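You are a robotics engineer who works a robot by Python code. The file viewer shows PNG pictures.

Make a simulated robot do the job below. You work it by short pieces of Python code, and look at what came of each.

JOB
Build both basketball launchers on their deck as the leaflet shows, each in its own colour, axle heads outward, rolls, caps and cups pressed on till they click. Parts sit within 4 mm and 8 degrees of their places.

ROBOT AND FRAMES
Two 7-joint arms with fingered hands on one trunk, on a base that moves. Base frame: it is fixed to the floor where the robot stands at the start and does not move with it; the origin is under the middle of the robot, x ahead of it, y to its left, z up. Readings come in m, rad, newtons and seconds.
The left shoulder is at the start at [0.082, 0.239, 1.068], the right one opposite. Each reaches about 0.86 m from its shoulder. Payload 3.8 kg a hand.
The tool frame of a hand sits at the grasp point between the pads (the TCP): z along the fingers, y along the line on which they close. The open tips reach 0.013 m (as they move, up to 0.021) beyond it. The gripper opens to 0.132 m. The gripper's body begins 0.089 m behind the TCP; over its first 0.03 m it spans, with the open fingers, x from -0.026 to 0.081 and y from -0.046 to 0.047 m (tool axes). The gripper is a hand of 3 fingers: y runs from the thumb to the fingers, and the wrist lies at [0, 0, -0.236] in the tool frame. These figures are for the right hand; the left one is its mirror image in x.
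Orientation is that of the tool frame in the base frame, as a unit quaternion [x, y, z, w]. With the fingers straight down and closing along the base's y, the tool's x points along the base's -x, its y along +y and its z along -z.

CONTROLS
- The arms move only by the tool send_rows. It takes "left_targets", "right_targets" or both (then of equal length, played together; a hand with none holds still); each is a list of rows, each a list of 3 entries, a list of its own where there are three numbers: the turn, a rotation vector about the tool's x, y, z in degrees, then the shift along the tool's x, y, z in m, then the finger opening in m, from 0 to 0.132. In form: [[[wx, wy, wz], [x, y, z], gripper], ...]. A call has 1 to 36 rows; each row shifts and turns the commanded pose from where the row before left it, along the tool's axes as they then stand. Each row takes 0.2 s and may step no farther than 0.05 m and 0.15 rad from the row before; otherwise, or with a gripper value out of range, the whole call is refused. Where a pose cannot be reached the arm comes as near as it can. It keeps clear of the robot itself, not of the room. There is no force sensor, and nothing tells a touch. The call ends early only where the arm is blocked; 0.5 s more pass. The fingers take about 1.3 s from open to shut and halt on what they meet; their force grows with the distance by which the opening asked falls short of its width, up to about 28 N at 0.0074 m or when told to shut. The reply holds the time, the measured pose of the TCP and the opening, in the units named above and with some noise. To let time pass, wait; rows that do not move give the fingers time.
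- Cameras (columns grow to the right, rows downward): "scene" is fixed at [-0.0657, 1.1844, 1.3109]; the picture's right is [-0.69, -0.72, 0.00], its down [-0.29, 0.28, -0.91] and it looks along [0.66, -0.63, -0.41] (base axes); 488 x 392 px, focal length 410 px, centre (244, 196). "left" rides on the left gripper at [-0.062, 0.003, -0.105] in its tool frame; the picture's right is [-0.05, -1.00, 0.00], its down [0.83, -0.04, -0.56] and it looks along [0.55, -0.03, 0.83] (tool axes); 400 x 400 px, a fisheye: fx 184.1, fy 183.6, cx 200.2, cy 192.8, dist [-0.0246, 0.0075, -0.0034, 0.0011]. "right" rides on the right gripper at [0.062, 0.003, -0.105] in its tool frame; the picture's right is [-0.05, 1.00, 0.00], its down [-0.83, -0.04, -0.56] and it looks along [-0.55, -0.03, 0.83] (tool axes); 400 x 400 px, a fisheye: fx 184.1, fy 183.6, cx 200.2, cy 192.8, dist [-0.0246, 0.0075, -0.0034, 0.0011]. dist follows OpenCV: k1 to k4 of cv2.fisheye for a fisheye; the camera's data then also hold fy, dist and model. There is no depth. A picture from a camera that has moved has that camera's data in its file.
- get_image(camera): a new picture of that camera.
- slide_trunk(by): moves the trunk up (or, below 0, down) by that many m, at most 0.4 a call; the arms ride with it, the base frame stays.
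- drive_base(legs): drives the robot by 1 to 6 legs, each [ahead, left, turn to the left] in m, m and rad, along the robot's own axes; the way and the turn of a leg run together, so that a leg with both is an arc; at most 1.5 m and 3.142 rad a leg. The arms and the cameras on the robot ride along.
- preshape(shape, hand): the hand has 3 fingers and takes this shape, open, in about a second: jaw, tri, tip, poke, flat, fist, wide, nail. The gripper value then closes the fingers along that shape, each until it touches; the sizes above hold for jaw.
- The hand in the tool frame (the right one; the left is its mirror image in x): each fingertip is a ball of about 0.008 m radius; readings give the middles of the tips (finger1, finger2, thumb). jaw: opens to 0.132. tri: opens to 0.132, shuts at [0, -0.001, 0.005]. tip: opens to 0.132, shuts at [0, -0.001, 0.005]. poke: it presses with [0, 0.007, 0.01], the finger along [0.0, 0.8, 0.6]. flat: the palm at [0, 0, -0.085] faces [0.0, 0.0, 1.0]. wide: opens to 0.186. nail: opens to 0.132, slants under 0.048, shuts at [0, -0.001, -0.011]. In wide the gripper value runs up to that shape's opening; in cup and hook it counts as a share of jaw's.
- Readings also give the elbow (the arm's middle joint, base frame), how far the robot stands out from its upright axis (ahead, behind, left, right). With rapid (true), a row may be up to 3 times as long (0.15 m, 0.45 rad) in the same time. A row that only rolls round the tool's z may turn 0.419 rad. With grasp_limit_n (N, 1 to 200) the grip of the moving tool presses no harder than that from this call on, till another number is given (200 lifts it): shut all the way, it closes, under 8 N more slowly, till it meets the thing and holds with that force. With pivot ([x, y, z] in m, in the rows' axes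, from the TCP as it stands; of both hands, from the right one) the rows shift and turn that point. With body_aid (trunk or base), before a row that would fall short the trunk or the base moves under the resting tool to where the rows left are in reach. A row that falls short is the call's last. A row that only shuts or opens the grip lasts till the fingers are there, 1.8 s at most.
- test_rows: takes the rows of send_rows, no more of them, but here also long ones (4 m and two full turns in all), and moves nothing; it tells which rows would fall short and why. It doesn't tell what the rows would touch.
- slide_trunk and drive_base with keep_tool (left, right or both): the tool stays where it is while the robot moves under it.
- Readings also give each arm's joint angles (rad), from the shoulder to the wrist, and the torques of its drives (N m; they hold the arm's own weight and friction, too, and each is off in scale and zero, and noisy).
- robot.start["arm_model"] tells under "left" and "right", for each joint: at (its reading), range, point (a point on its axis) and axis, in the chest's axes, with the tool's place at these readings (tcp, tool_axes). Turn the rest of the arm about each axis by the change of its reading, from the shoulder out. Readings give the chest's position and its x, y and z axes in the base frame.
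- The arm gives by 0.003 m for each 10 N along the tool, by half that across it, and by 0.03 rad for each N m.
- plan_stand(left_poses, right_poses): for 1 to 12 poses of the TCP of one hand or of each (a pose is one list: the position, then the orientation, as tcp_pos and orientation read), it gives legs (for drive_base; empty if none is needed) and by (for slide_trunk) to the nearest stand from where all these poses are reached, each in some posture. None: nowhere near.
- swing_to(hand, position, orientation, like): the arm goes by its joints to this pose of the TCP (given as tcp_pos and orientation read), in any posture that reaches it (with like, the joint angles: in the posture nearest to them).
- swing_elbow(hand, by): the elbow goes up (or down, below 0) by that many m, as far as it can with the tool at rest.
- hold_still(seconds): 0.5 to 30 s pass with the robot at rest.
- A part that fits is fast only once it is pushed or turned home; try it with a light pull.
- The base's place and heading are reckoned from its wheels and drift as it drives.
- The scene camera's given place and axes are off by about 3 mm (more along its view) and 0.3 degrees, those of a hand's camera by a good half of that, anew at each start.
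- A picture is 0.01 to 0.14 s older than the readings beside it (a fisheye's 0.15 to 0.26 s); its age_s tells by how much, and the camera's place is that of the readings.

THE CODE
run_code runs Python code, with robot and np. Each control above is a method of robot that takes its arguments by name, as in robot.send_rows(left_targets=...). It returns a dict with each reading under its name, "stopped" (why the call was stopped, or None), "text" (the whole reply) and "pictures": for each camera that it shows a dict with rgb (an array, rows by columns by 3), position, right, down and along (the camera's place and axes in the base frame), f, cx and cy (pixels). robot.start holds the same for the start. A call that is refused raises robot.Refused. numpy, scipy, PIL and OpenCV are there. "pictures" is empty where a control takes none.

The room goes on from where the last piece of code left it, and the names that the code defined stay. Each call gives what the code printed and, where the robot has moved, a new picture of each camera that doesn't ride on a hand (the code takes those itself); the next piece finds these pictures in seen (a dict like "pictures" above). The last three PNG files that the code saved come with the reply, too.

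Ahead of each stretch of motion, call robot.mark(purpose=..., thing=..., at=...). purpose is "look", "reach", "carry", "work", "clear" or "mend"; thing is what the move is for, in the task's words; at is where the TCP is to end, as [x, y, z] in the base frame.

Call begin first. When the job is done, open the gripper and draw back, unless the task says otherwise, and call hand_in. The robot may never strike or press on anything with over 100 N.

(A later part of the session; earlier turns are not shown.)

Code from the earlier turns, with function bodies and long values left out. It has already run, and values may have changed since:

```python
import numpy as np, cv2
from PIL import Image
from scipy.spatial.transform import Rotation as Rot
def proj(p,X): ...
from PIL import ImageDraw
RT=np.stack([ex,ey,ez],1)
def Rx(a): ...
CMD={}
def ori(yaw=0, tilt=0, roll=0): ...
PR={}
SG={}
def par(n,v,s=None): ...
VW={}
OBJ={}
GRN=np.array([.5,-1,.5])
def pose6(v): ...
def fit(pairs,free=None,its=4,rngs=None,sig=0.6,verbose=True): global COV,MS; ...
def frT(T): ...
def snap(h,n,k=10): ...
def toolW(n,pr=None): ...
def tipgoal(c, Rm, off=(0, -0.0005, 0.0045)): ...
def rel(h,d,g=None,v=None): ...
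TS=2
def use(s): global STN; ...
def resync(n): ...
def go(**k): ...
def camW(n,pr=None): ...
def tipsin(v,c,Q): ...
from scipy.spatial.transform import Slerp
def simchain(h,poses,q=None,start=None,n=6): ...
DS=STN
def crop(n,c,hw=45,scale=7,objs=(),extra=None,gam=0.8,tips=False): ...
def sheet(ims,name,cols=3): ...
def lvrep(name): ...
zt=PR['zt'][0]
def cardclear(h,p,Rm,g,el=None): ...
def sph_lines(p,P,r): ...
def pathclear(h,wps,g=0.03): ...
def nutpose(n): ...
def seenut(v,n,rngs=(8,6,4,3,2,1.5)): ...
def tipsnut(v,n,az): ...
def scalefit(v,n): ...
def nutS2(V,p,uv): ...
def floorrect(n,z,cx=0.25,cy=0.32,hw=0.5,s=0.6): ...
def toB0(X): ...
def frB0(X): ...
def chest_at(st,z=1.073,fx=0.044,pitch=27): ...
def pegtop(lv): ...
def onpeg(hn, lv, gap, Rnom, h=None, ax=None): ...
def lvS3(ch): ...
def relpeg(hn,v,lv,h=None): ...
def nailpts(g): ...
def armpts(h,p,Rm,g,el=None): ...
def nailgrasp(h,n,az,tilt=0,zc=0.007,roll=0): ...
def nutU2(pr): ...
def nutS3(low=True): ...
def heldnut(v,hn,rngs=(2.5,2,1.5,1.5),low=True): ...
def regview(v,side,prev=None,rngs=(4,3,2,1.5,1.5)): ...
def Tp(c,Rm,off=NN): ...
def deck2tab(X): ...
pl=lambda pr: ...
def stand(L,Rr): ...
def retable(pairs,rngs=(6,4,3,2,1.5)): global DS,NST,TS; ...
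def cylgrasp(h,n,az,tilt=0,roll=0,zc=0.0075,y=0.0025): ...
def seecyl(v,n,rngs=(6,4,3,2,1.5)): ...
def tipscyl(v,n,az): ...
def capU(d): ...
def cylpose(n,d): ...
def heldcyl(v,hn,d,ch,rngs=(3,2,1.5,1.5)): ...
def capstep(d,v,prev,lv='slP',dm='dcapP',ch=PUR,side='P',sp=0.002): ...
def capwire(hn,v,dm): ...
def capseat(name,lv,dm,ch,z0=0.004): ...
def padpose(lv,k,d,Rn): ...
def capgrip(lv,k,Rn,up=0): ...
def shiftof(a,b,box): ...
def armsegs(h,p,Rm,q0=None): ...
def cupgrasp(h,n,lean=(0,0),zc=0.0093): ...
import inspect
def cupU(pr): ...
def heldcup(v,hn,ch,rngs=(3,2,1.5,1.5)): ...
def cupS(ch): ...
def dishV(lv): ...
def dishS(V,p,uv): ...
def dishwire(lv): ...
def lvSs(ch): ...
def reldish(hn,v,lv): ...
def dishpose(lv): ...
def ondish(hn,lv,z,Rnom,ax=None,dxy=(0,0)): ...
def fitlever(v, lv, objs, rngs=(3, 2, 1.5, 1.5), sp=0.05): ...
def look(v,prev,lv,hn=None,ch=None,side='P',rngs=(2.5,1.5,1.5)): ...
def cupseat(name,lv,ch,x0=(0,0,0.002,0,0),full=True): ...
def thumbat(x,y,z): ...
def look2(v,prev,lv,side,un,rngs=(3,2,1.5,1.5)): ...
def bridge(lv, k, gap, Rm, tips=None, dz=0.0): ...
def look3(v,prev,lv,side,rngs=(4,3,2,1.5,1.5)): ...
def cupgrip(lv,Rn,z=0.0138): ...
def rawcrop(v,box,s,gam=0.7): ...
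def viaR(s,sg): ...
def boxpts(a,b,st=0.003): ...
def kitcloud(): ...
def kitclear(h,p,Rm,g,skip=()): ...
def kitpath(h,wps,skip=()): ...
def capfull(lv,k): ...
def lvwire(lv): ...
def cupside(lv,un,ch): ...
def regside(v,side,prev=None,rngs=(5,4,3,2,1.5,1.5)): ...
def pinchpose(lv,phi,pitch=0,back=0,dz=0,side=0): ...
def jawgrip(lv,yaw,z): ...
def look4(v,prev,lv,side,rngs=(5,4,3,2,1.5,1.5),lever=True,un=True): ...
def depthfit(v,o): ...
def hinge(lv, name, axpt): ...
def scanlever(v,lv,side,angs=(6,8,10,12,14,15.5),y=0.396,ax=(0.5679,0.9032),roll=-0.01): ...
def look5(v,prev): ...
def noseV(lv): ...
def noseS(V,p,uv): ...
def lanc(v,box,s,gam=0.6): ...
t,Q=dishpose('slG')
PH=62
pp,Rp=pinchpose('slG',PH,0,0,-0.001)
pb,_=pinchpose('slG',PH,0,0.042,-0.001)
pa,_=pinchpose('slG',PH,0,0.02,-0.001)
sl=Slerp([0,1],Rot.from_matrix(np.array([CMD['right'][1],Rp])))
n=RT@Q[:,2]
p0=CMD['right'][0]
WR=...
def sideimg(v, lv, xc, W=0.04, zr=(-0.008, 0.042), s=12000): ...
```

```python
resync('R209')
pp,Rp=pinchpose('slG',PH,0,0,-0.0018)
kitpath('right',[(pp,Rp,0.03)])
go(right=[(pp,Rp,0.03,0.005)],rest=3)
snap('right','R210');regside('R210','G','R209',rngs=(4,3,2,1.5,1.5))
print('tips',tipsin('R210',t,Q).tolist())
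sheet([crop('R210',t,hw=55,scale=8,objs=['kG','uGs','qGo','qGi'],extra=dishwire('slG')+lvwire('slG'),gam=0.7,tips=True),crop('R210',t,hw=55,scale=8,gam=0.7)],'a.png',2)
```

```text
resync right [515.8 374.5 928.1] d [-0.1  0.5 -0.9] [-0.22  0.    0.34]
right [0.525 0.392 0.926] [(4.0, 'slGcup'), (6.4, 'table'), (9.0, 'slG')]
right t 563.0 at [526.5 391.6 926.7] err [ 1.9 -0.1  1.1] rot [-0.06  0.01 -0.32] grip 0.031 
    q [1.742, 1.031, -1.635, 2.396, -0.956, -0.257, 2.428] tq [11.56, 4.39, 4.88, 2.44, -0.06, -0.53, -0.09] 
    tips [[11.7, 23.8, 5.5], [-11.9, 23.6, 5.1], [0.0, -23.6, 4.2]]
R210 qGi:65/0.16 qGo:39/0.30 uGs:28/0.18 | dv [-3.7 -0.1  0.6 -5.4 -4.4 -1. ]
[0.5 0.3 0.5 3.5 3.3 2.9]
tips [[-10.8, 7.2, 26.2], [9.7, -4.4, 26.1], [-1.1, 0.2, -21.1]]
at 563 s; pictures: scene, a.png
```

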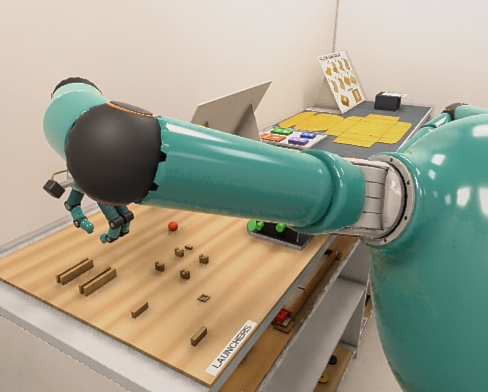

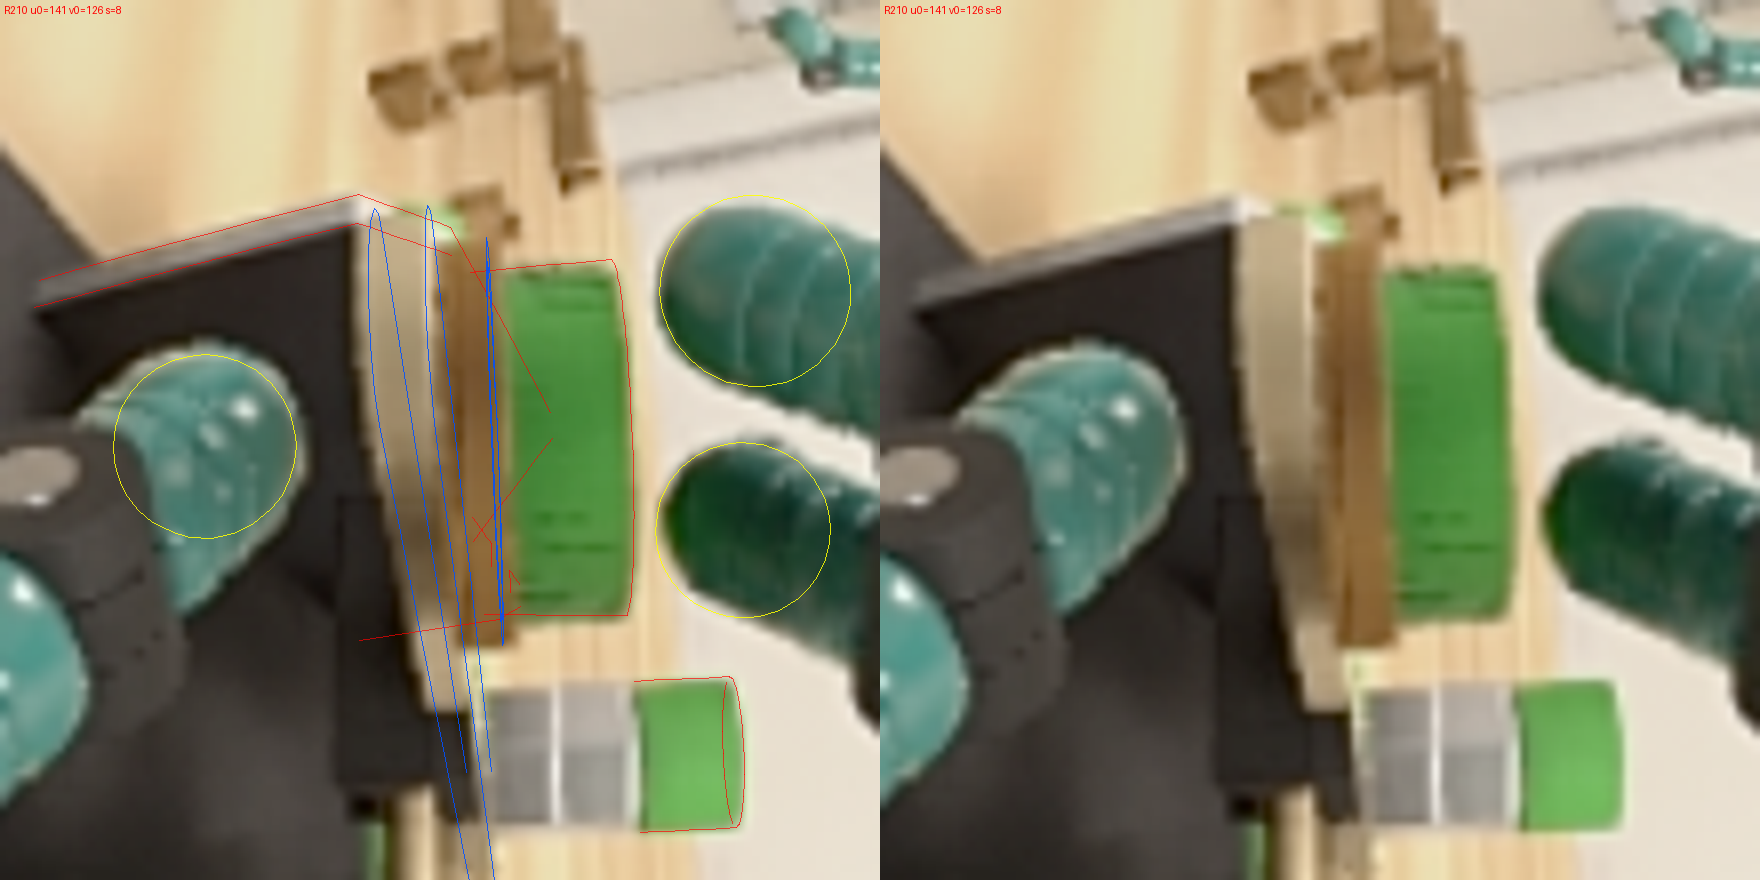

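```python
robot.mark(purpose='work',thing='green cup',at=pp.tolist())
go(right=[rel('right',Q@[0.0005,-0.0008,0.0],g=0.026,v=0.002)],grip={'right':0.0},rest=3,grasp_limit_n=24)
p_=robot.get_image(camera='right')['pictures']['right']['rgb']
robot.mark(purpose='clear',thing='green cup',at=CMD['right'][0].tolist())
go(grip={'right':0.04},rest=2)
snap('right','R211');SG['v_R211'][1][:]=[0.002]*3+[0.005]*3;PR['v_R211'][:]=PR['v_R210']
fit([('R211',x) for x in['qGi','qGo']],free=lambda n:n=='v_R211',its=4,rngs=[3,2,1.5,1.5])
VW['tmp']={'p':{'rgb':p_}}
sheet([rawcrop(x,(178,145,230,210),11) for x in('R210','tmp','R211')],'b.png',3);del VW['tmp']
sheet([crop('R211',t,hw=55,scale=8,objs=['kG','uGs','qGo','qGi'],extra=dishwire('slG')+lvwire('slG'),gam=0.7,tips=True),crop('R211',t,hw=110,scale=4,gam=0.7)],'a.png',2)
```

```text
right t 569.2 at [527.2 389.5 926.2] err [ 2.1 -1.5  0.7] rot [-0.06  0.01 -0.32] grip 0.0177 
    q [1.737, 1.035, -1.628, 2.396, -0.962, -0.25, 2.429] tq [11.7, 4.02, 4.39, 2.09, -0.16, -0.58, -0.08] 
    tips [[12.5, 14.3, 3.8], [-12.3, 14.2, 4.3], [0.2, -14.3, 3.1]]
right t 571.3 at [527.2 389.6 926.2] err [ 2.2 -1.4  0.7] rot [-0.03  0.01 -0.17] grip 0.04 
    q [1.738, 1.033, -1.63, 2.395, -0.962, -0.25, 2.429] tq [11.67, 3.64, 4.1, 2.15, -0.1, -0.58, -0.09] 
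    tips [[11.6, 28.0, 5.3], [-11.4, 27.2, 5.1], [0.2, -28.7, 3.8]]
R211 qGi:66/0.18 qGo:44/0.74 | dv [-2.3  0.3 -0.2 -4.4 -0.2  5.3]
at 571 s; pictures: scene, b.png, a.png
```

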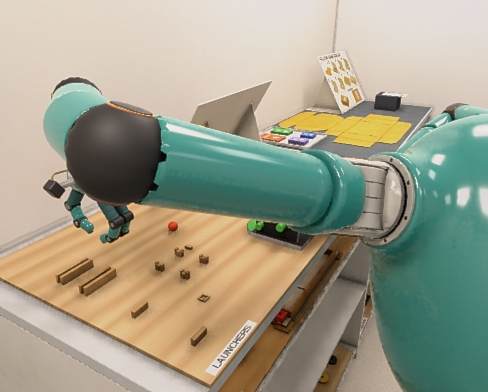

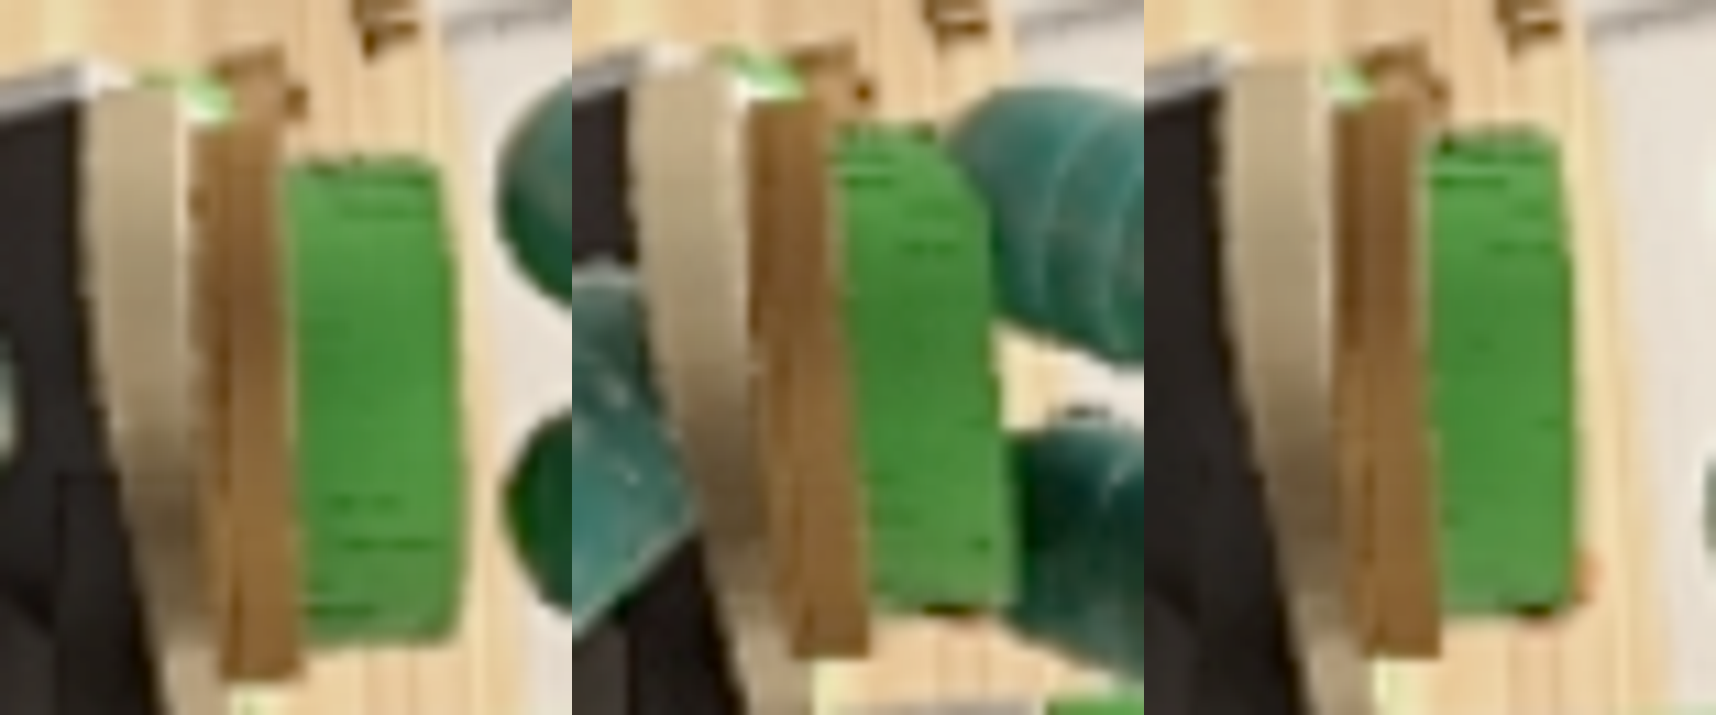

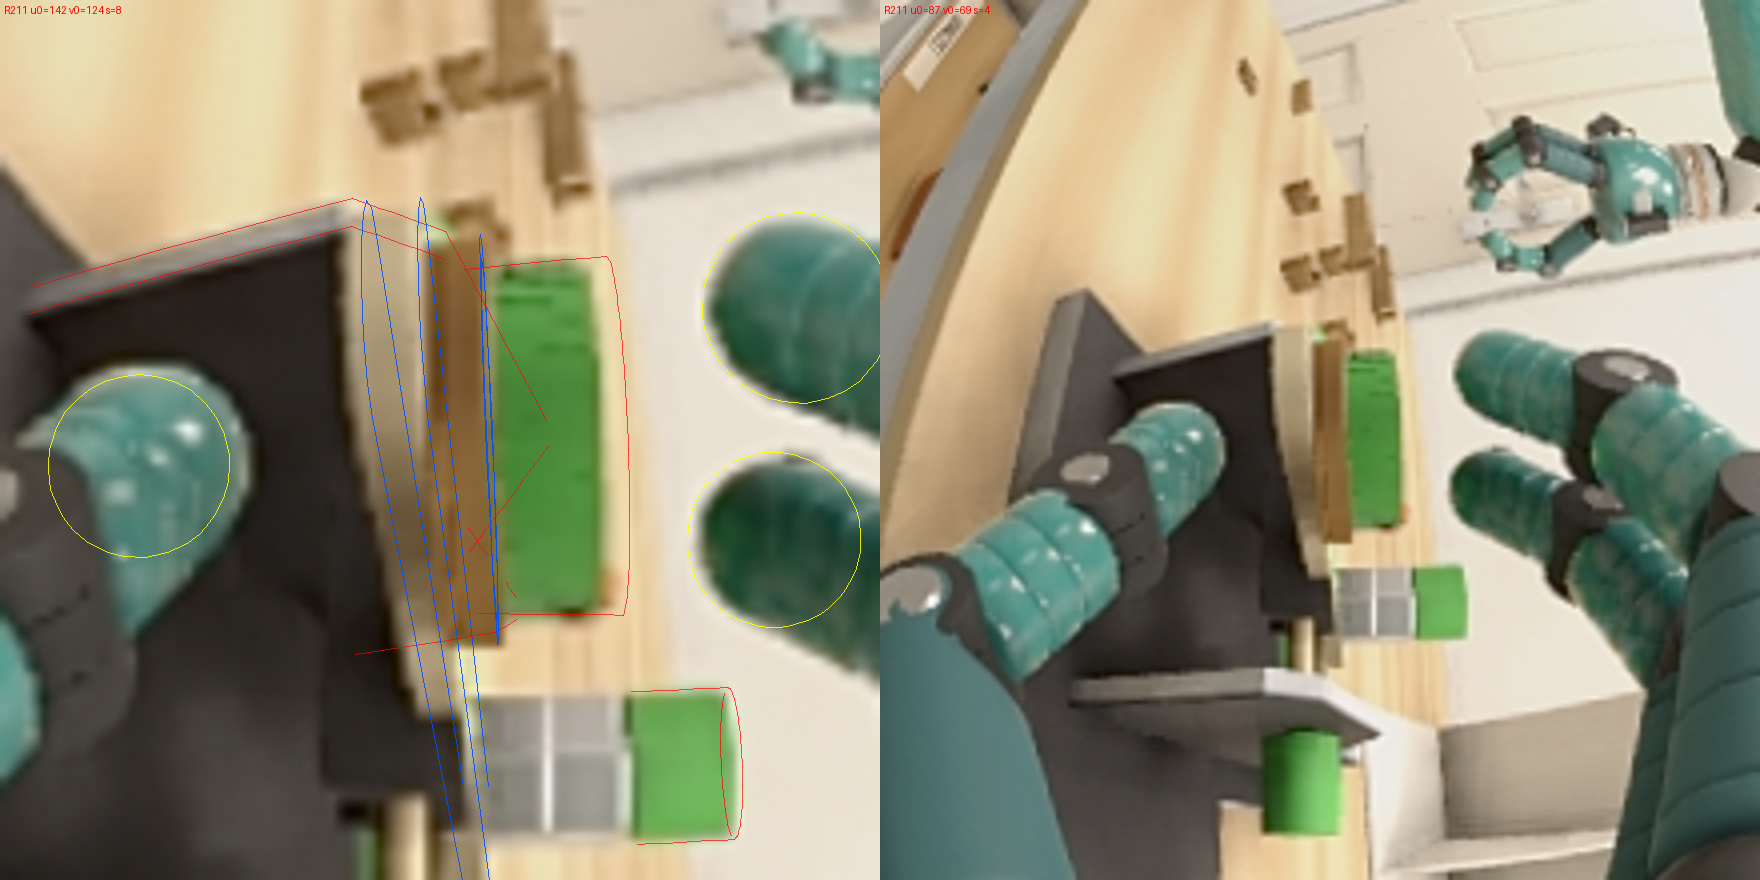

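```python
resync('R211')
PR['uG'][2]=0.0009;cupseat('uG','slG',GRN,(0.0,0.0,0.0026,0.0,0),full=False);SG['uG'][1][:]=[0.0004,0.0004,0.002,0.01,0.01]
t,Q=dishpose('slG');pG,RG=jawgrip('slG',25,0.012);n=RT@Q[:,2]
pb=CMD['right'][0]-CMD['right'][1][:,2]*0.04
sl=Slerp([0,1],Rot.from_matrix(np.array([CMD['right'][1],RG])))
WR=[(pb,None,0.04,0.015),(pb+RT@[-0.005,-0.005,0.035],sl(0.35).as_matrix(),0.04),(pG+n*0.036+RT@[-0.012,-0.012,0],sl(0.75).as_matrix(),0.038),(pG+n*0.022,RG,0.036),(pG+n*0.012,RG,0.036,0.006)]
kitpath('right',WR)
use(TS)
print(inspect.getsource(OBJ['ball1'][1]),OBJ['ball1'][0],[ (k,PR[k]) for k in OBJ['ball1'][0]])
Rb=ori(90)@Rx(-1.5);pB=tipgoal(np.r_[PR['ball1'],zt+0.0103],Rb,[0,0,-0.0114])
WL=[(pB+RT@[-0.005,0.04,0.07],Rb,0.034),(pB+[0,0,0.024],Rb,0.034,0.01)]
pathclear('left',WL,0.034);use(DS)
if go(left=WL,right=WR,test=True):
    robot.mark(purpose='reach',thing='green cup',at=pG.tolist())
    go(left=WL,right=WR,rest=3)
    look4('R212','R208','slG','G')
```

```text
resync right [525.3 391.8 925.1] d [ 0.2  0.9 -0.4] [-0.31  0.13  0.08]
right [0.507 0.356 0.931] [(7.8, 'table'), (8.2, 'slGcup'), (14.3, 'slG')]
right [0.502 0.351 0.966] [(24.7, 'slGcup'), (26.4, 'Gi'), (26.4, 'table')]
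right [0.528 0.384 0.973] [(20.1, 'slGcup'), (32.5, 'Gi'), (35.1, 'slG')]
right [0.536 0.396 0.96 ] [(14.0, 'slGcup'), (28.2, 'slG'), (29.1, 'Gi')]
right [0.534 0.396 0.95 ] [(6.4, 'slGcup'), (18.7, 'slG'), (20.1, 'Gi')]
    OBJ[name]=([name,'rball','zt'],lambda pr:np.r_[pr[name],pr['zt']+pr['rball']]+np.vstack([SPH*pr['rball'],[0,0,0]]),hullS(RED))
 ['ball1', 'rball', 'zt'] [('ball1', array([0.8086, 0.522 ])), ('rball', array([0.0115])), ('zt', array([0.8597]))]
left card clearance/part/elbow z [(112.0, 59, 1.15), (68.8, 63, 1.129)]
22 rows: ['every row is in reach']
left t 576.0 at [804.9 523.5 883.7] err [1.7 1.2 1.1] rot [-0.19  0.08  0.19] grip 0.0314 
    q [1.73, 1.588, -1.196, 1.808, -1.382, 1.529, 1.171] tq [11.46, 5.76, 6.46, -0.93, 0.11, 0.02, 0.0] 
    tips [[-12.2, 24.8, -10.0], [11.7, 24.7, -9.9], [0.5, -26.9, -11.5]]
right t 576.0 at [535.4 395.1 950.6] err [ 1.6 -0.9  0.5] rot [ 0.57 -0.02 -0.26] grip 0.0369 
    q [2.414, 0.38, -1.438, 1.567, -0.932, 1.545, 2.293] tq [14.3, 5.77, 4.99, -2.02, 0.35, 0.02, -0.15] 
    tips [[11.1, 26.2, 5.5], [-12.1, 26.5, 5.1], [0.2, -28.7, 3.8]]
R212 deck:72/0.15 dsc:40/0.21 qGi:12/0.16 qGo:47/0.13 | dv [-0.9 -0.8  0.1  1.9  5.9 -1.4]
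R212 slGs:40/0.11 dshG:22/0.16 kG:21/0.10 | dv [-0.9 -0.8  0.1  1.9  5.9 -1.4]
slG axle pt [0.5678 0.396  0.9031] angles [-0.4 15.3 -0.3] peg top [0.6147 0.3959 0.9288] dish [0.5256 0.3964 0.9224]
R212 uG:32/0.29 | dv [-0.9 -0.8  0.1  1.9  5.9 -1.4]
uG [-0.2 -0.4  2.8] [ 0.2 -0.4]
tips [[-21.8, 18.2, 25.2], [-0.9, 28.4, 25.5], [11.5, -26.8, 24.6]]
at 576 s; pictures: scene, a.png
```

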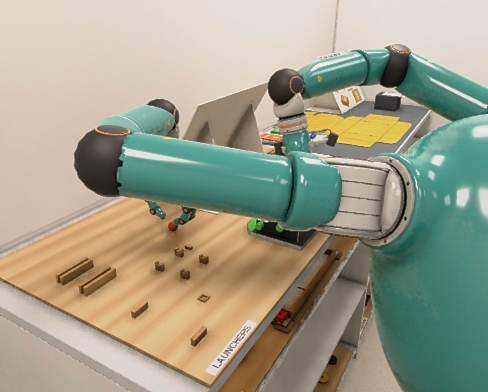

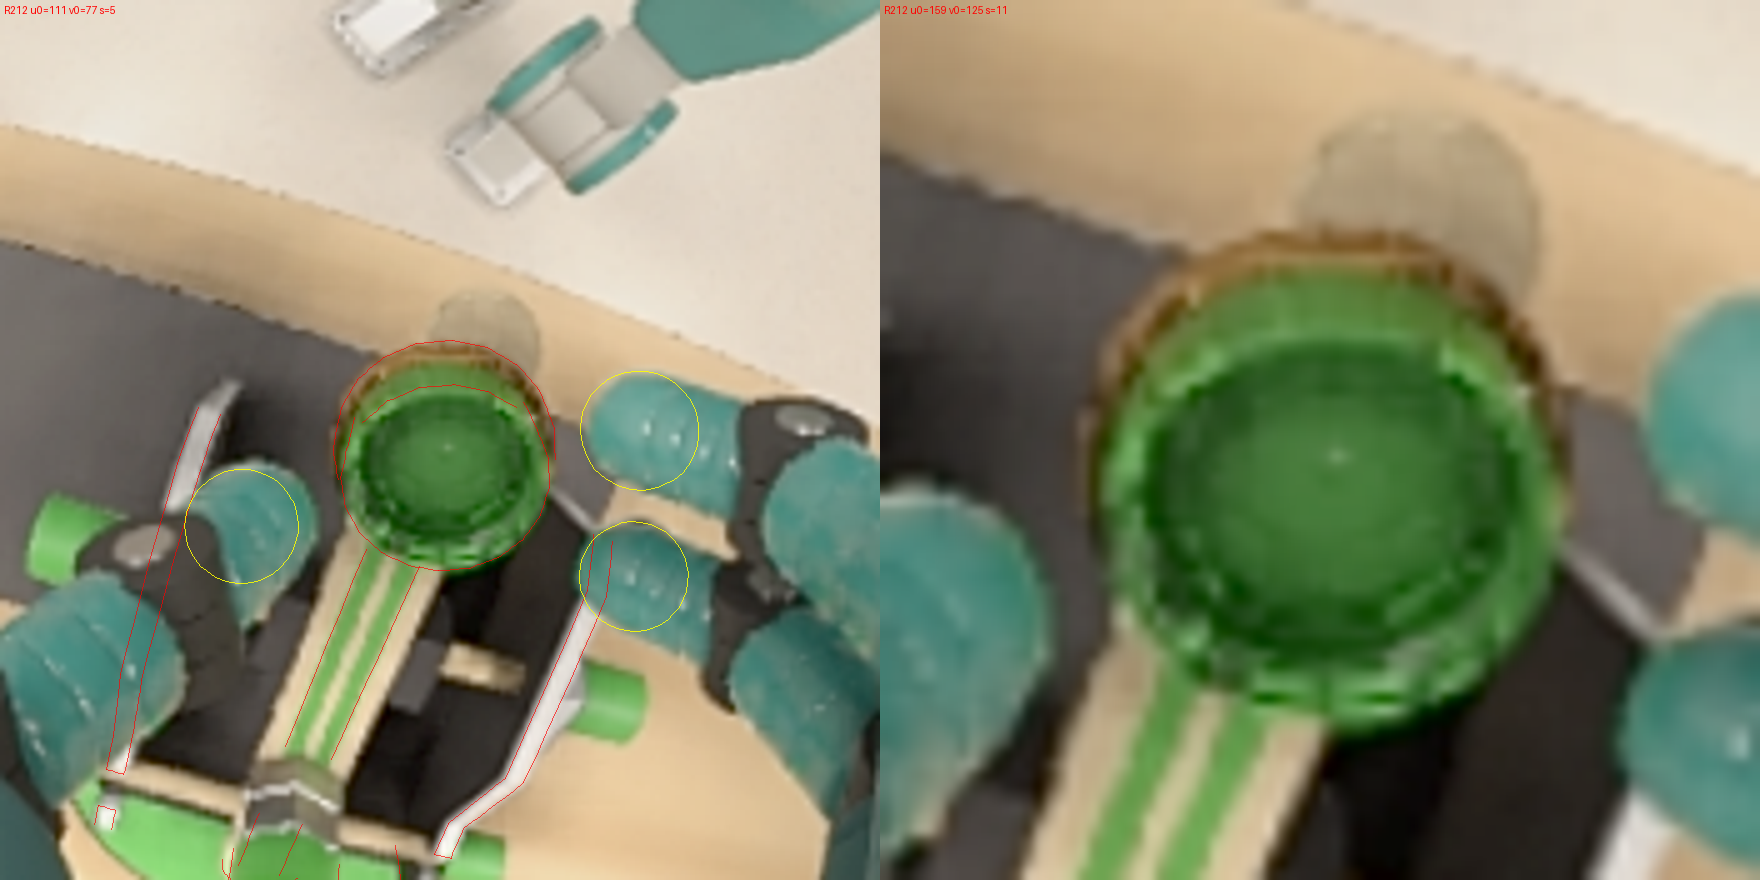

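```python
resync('R212')
pG,RG=jawgrip('slG',25,0.0121);t,Q=dishpose('slG');n=RT@Q[:,2];pG=pG-RG[:,1]*0.0016
go(right=[(pG+n*0.006,RG,0.035,0.004),(pG,RG,0.033,0.003)],grip={'right':0.0},rest=2,grasp_limit_n=5)
look4('R213','R212','slG','G',rngs=(3,2,1.5,1.5),un=False)
t,Q=dishpose('slG');slG2=PR['slG'].copy()
robot.mark(purpose='work',thing='green cup',at=(CMD['right'][0]+RT@Q[:,2]*0.0035).tolist())
go(right=[rel('right',Q@[0,0,0.0038],v=0.0015)],rest=2)
v='R214';snap('right',v);SG['v_'+v][1][:]=[0.0015]*3+[0.004]*3;PR['v_'+v][:]=PR['v_R213']
fit([(v,x) for x in['deck','dsc','qGi','qGo']],free=lambda n:n=='v_'+v,its=3,rngs=[3,2,1.5])
par('slG',slG2,[0.002,0.0008,0.004,0.01,0.08,0.01])
fit([(v,x) for x in['slGs','dshG','kG']],free=lambda n:n=='slG',its=6,rngs=[5,4,3,2,1.5,1.5]);lvrep('slG')
print(tipsin(v,*dishpose('slG')).tolist(),np.round(toolW(v)[0]-toolW('R213')[0],4))
sheet([rawcrop(x,(160,128,240,208),11) for x in('R213','R214')],'a.png',2)
sheet([rawcrop(x,(100,110,290,300),4) for x in('R213','R214')],'b.png',2)
```

```text
resync right [533.5 395.6 950.9] d [-0.3 -0.4  0.8] [ 0.72  0.3  -0.3 ]
right t 578.4 at [533.  394.5 937.9] err [ 1.8 -0.4 -0.3] rot [-0.33 -0.32 -0.18] grip 0.0225 
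    q [2.405, 0.375, -1.457, 1.592, -0.956, 1.522, 2.309] tq [14.54, 5.5, 4.86, -2.04, 0.29, 0.0, -0.15] 
    tips [[11.5, 21.5, 6.0], [-12.3, 19.8, 5.3], [-0.2, -19.7, 4.0]]
R213 deck:66/0.15 dsc:33/0.34 qGi:13/0.11 qGo:46/0.17 | dv [-0.9 -1.3 -0.3  1.6  5.7 -0.3]
R213 slGs:39/0.13 dshG:14/0.23 kG:21/0.15 | dv [-0.9 -1.3 -0.3  1.6  5.7 -0.3]
slG axle pt [0.5674 0.3964 0.9029] angles [-0.4 15.2 -1. ] peg top [0.6143 0.3958 0.9288] dish [0.5251 0.3973 0.9222]
tips [[-18.3, 11.8, 11.0], [3.9, 20.7, 11.5], [10.2, -20.2, 12.0]]
right t 579.9 at [534.9 395.  941.4] err [ 2.7  0.1 -0.4] rot [-0.33 -0.32 -0.18] grip 0.0219 
    q [2.409, 0.375, -1.454, 1.581, -0.951, 1.529, 2.304] tq [14.52, 5.74, 5.44, -2.13, 0.35, -0.11, -0.07] 
    tips [[11.4, 20.2, 4.8], [-12.3, 19.8, 5.3], [-0.2, -19.7, 4.0]]
R214 deck:69/0.11 dsc:35/0.23 qGi:16/0.08 qGo:43/0.19 | dv [-1.8 -0.7 -0.   1.8  5.4 -0.7]
R214 slGs:40/0.16 dshG:14/0.34 kG:21/0.15 | dv [-1.8 -0.7 -0.   1.8  5.4 -0.7]
slG axle pt [0.5684 0.3959 0.9043] angles [-0.8 16.5 -1.1] peg top [0.6158 0.3954 0.929 ] dish [0.5265 0.397  0.9246]
[[-18.2, 10.8, 13.0], [3.3, 20.9, 13.0], [9.8, -20.0, 13.3]] [0.0015 0.     0.0036]
at 580 s; pictures: scene, a.png, b.png
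```

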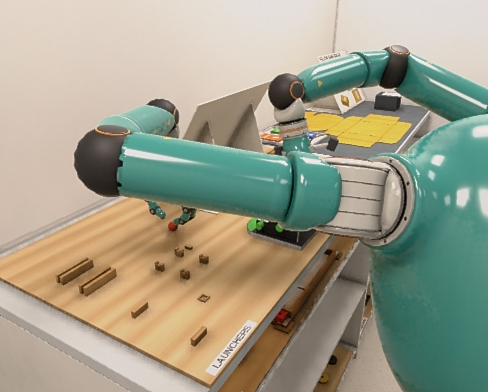

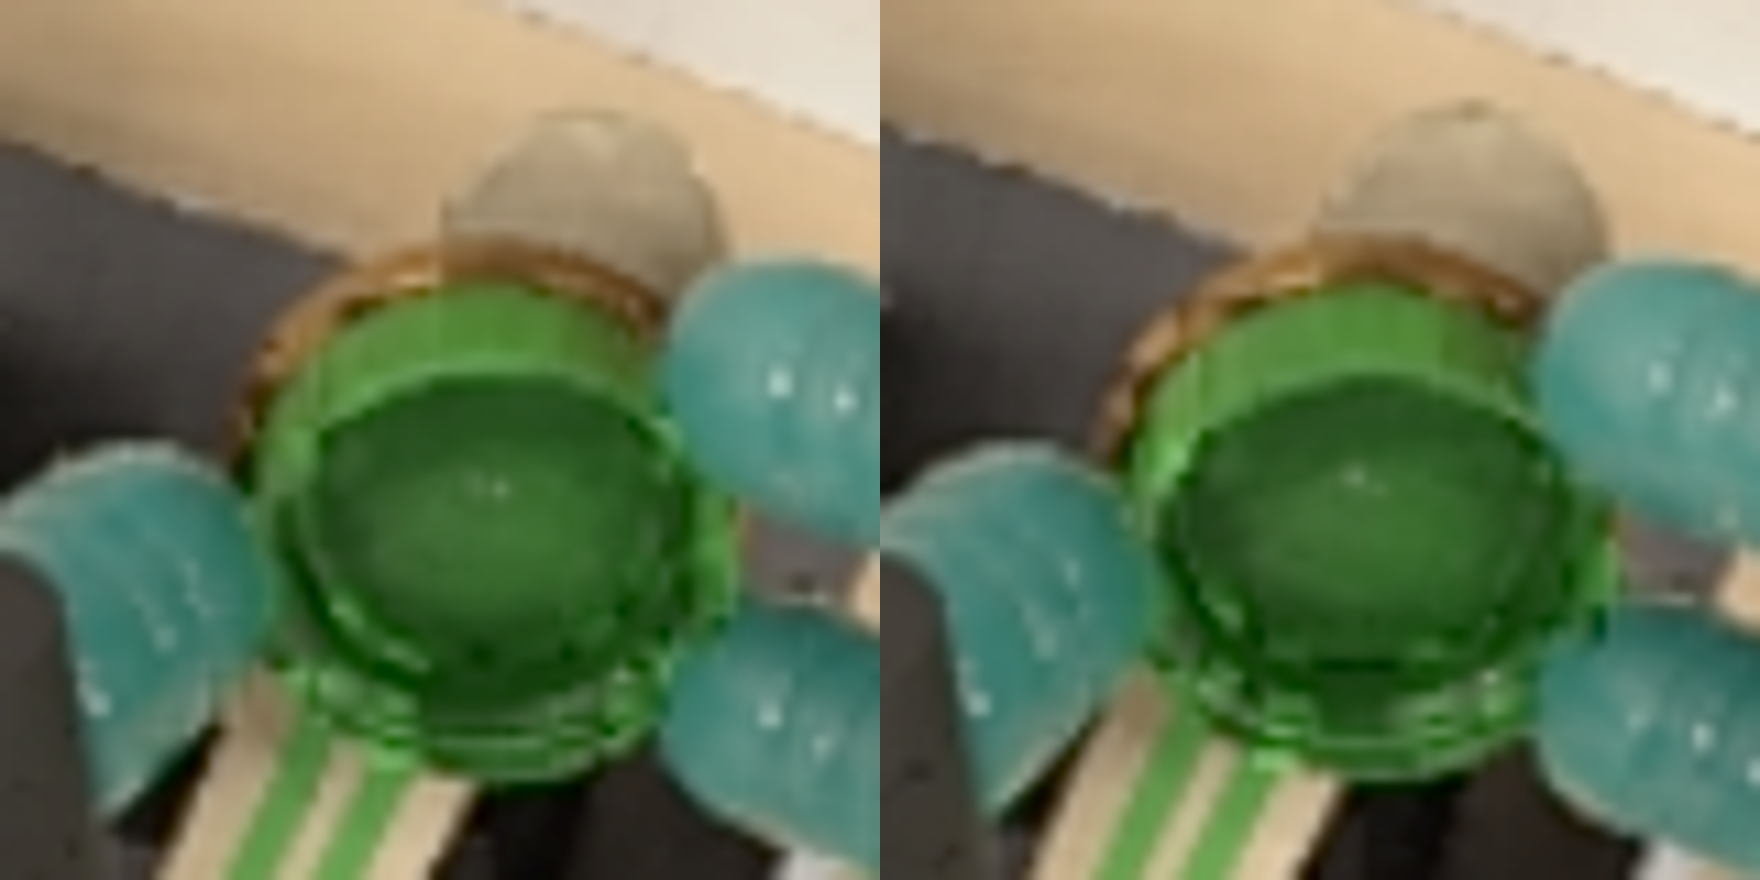

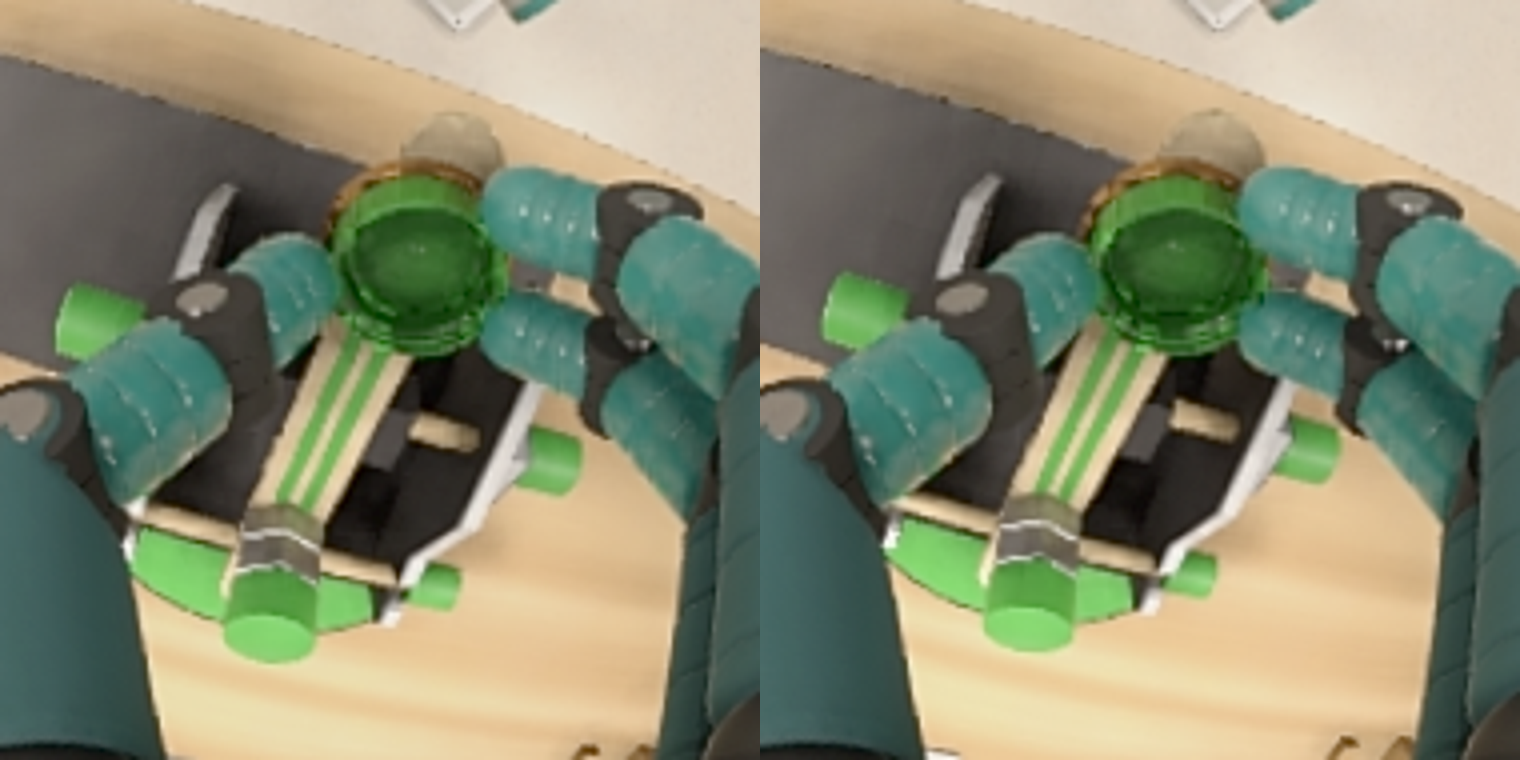

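```python
par('slG',slG2,[0.0005,0.0015,0.0003,0.005,0.01,0.015]);t,Q=dishpose('slG')
go(right=[rel('right',Q@[-0.0002,-0.0006,-0.0042],v=0.0015)],rest=0,quiet=True)
robot.mark(purpose='clear',thing='green cup',at=(CMD['right'][0]+RT@Q[:,2]*0.02).tolist())
go(grip={'right':0.036},rest=0,quiet=True)
look4('R215','R213','slG','G',rngs=(3,2,1.5,1.5),un=False)
use(TS);snap('left','L215')
def seeball(v,n,rngs=(8,6,4,3,2,1.5)):
    par(n,PR[n],0.006);fit([(v,n)],free=lambda m:m==n,its=len(rngs),rngs=rngs);print(n,np.round(PR[n],4),'tips',tipsin(v,np.r_[PR[n],zt+0.0115],np.eye(3)).tolist())
    sheet([crop(v,np.r_[PR[n],zt+0.0115],hw=55,scale=8,objs=[n],tips=True),crop(v,np.r_[PR[n],zt+0.0115],hw=146,scale=3)],'b.png',2)
seeball('L215','ball1')
```

```text
R215 deck:69/0.11 dsc:38/0.37 qGi:6/0.31 qGo:46/0.21 | dv [-1.4 -0.3  0.1  1.2  4.5 -1.4]
R215 slGs:38/0.11 dshG:19/0.15 kG:21/0.12 | dv [-1.4 -0.3  0.1  1.2  4.5 -1.4]
slG axle pt [0.5671 0.3954 0.9029] angles [-0.3 15.9 -1.1] peg top [0.6142 0.3946 0.9281] dish [0.525  0.3962 0.9227]
tips [[-20.4, 16.3, 9.6], [0.5, 26.8, 11.0], [13.4, -28.0, 9.2]]
L215 ball1:39/0.22 | dv [0. 0. 0. 0. 0. 0.]
ball1 [0.8083 0.5213] tips [[-22.9, 13.6, 23.0], [-22.8, -10.3, 23.0], [28.8, 1.0, 23.1]]
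at 583 s; pictures: scene, a.png, b.png
```

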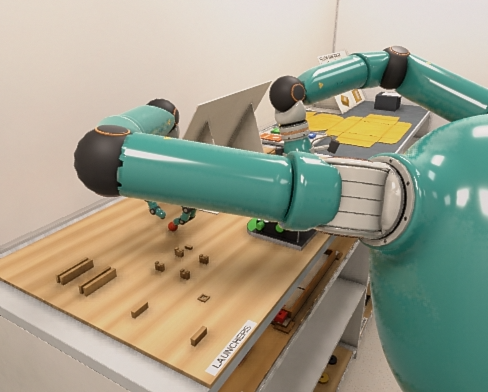

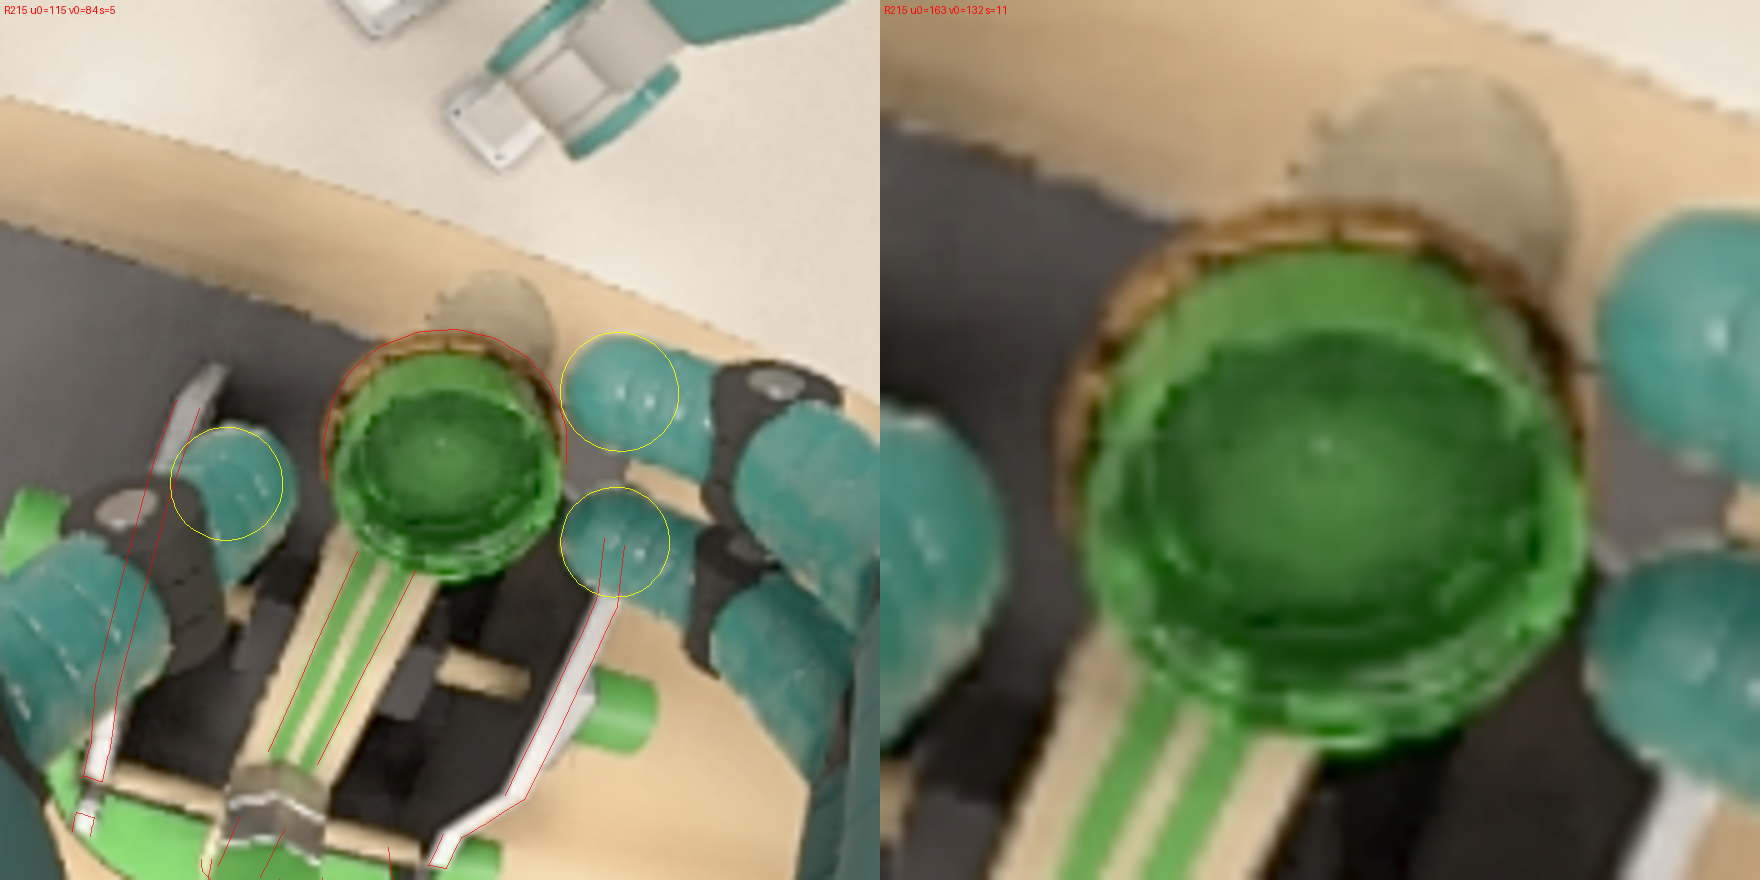

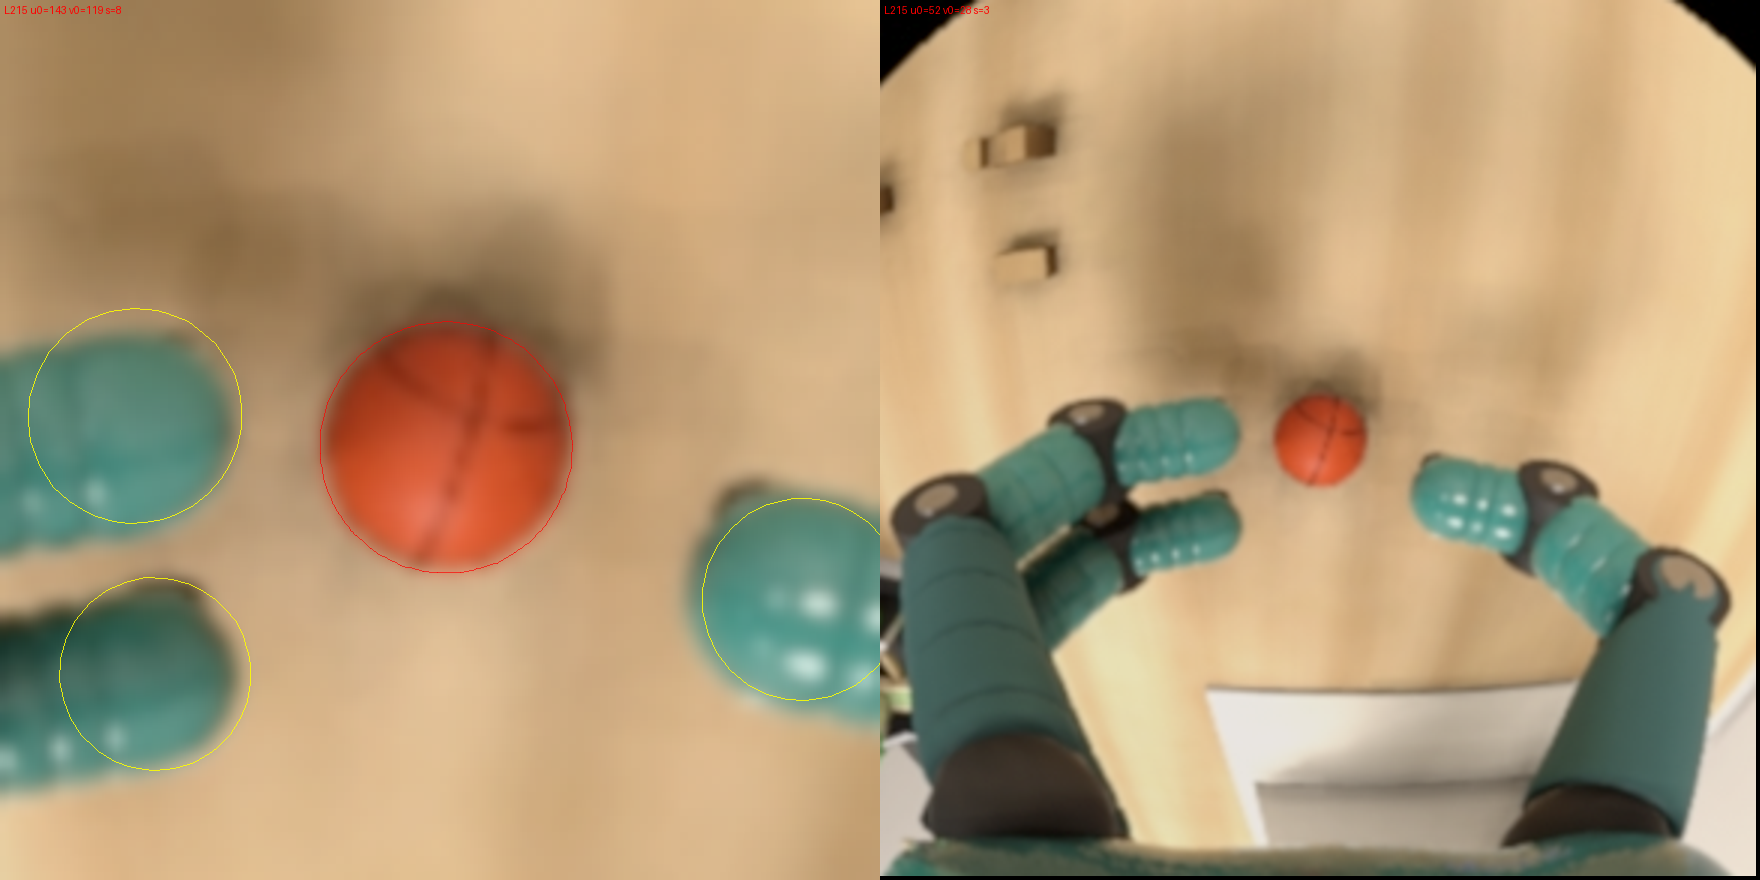

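```python
use(DS);t,Q=dishpose('slG')
WR=[rel('right',Q@[0,0,0.024],v=0.012),(frT([0.535,0.31,0.995]),None,None),(frT([0.50,0.0,1.02]),None,None)]
kitpath('right',WR);use(TS)
WL=[rel('left',[0.0,-0.0014,-0.012],g=0.031,v=0.004),rel('left',[0.0,-0.0014,-0.024],g=0.029,v=0.003)]
if go(left=WL,right=WR,test=True):
    robot.mark(purpose='reach',thing='ball',at=WL[-1][0].tolist())
    go(left=WL,right=WR,rest=2)
    snap('left','L216');seeball('L216','ball1',rngs=(4,3,2,1.5))
```

```text
right [0.537 0.394 0.961] [(4.2, 'slGcup'), (10.2, 'slG'), (11.9, 'Gi')]
right [0.535 0.31  0.995] [(19.0, 'slGcup'), (33.4, 'slG'), (33.8, 'Gi')]
right [0.5  0.   1.02] [(49.6, 'slPcup'), (64.2, 'slP'), (76.4, 'Pi')]
16 rows: ['every row is in reach']
left t 585.8 at [810.6 521.2 859.2] err [2.3 0.7 0.6] rot [-0.18  0.08  0.19] grip 0.0305 
    q [1.686, 1.571, -1.211, 1.808, -1.414, 1.477, 1.175] tq [11.99, 6.07, 6.38, -0.88, 0.06, 0.04, -0.02] 
    tips [[-11.3, 23.7, -11.5], [12.0, 22.8, -11.7], [0.6, -24.5, -11.2]]
right t 585.8 at [ 497.5    6.4 1020.6] err [ 5.  -0.8  0.6] rot [-0.34 -0.32 -0.18] grip 0.0349 
    q [2.365, 1.243, -1.581, 1.587, -1.066, 1.892, 1.492] tq [13.74, 1.58, 4.74, -0.97, 0.04, 0.07, -0.1] 
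    tips [[11.5, 26.2, 5.8], [-11.9, 26.6, 4.6], [0.4, -28.3, 5.5]]
L216 ball1:33/0.28 | dv [0. 0. 0. 0. 0. 0.]
ball1 [0.808  0.5208] tips [[-20.9, 11.3, 0.3], [-20.0, -12.0, 0.5], [27.3, -0.5, -1.3]]
at 586 s; pictures: scene, b.png
```

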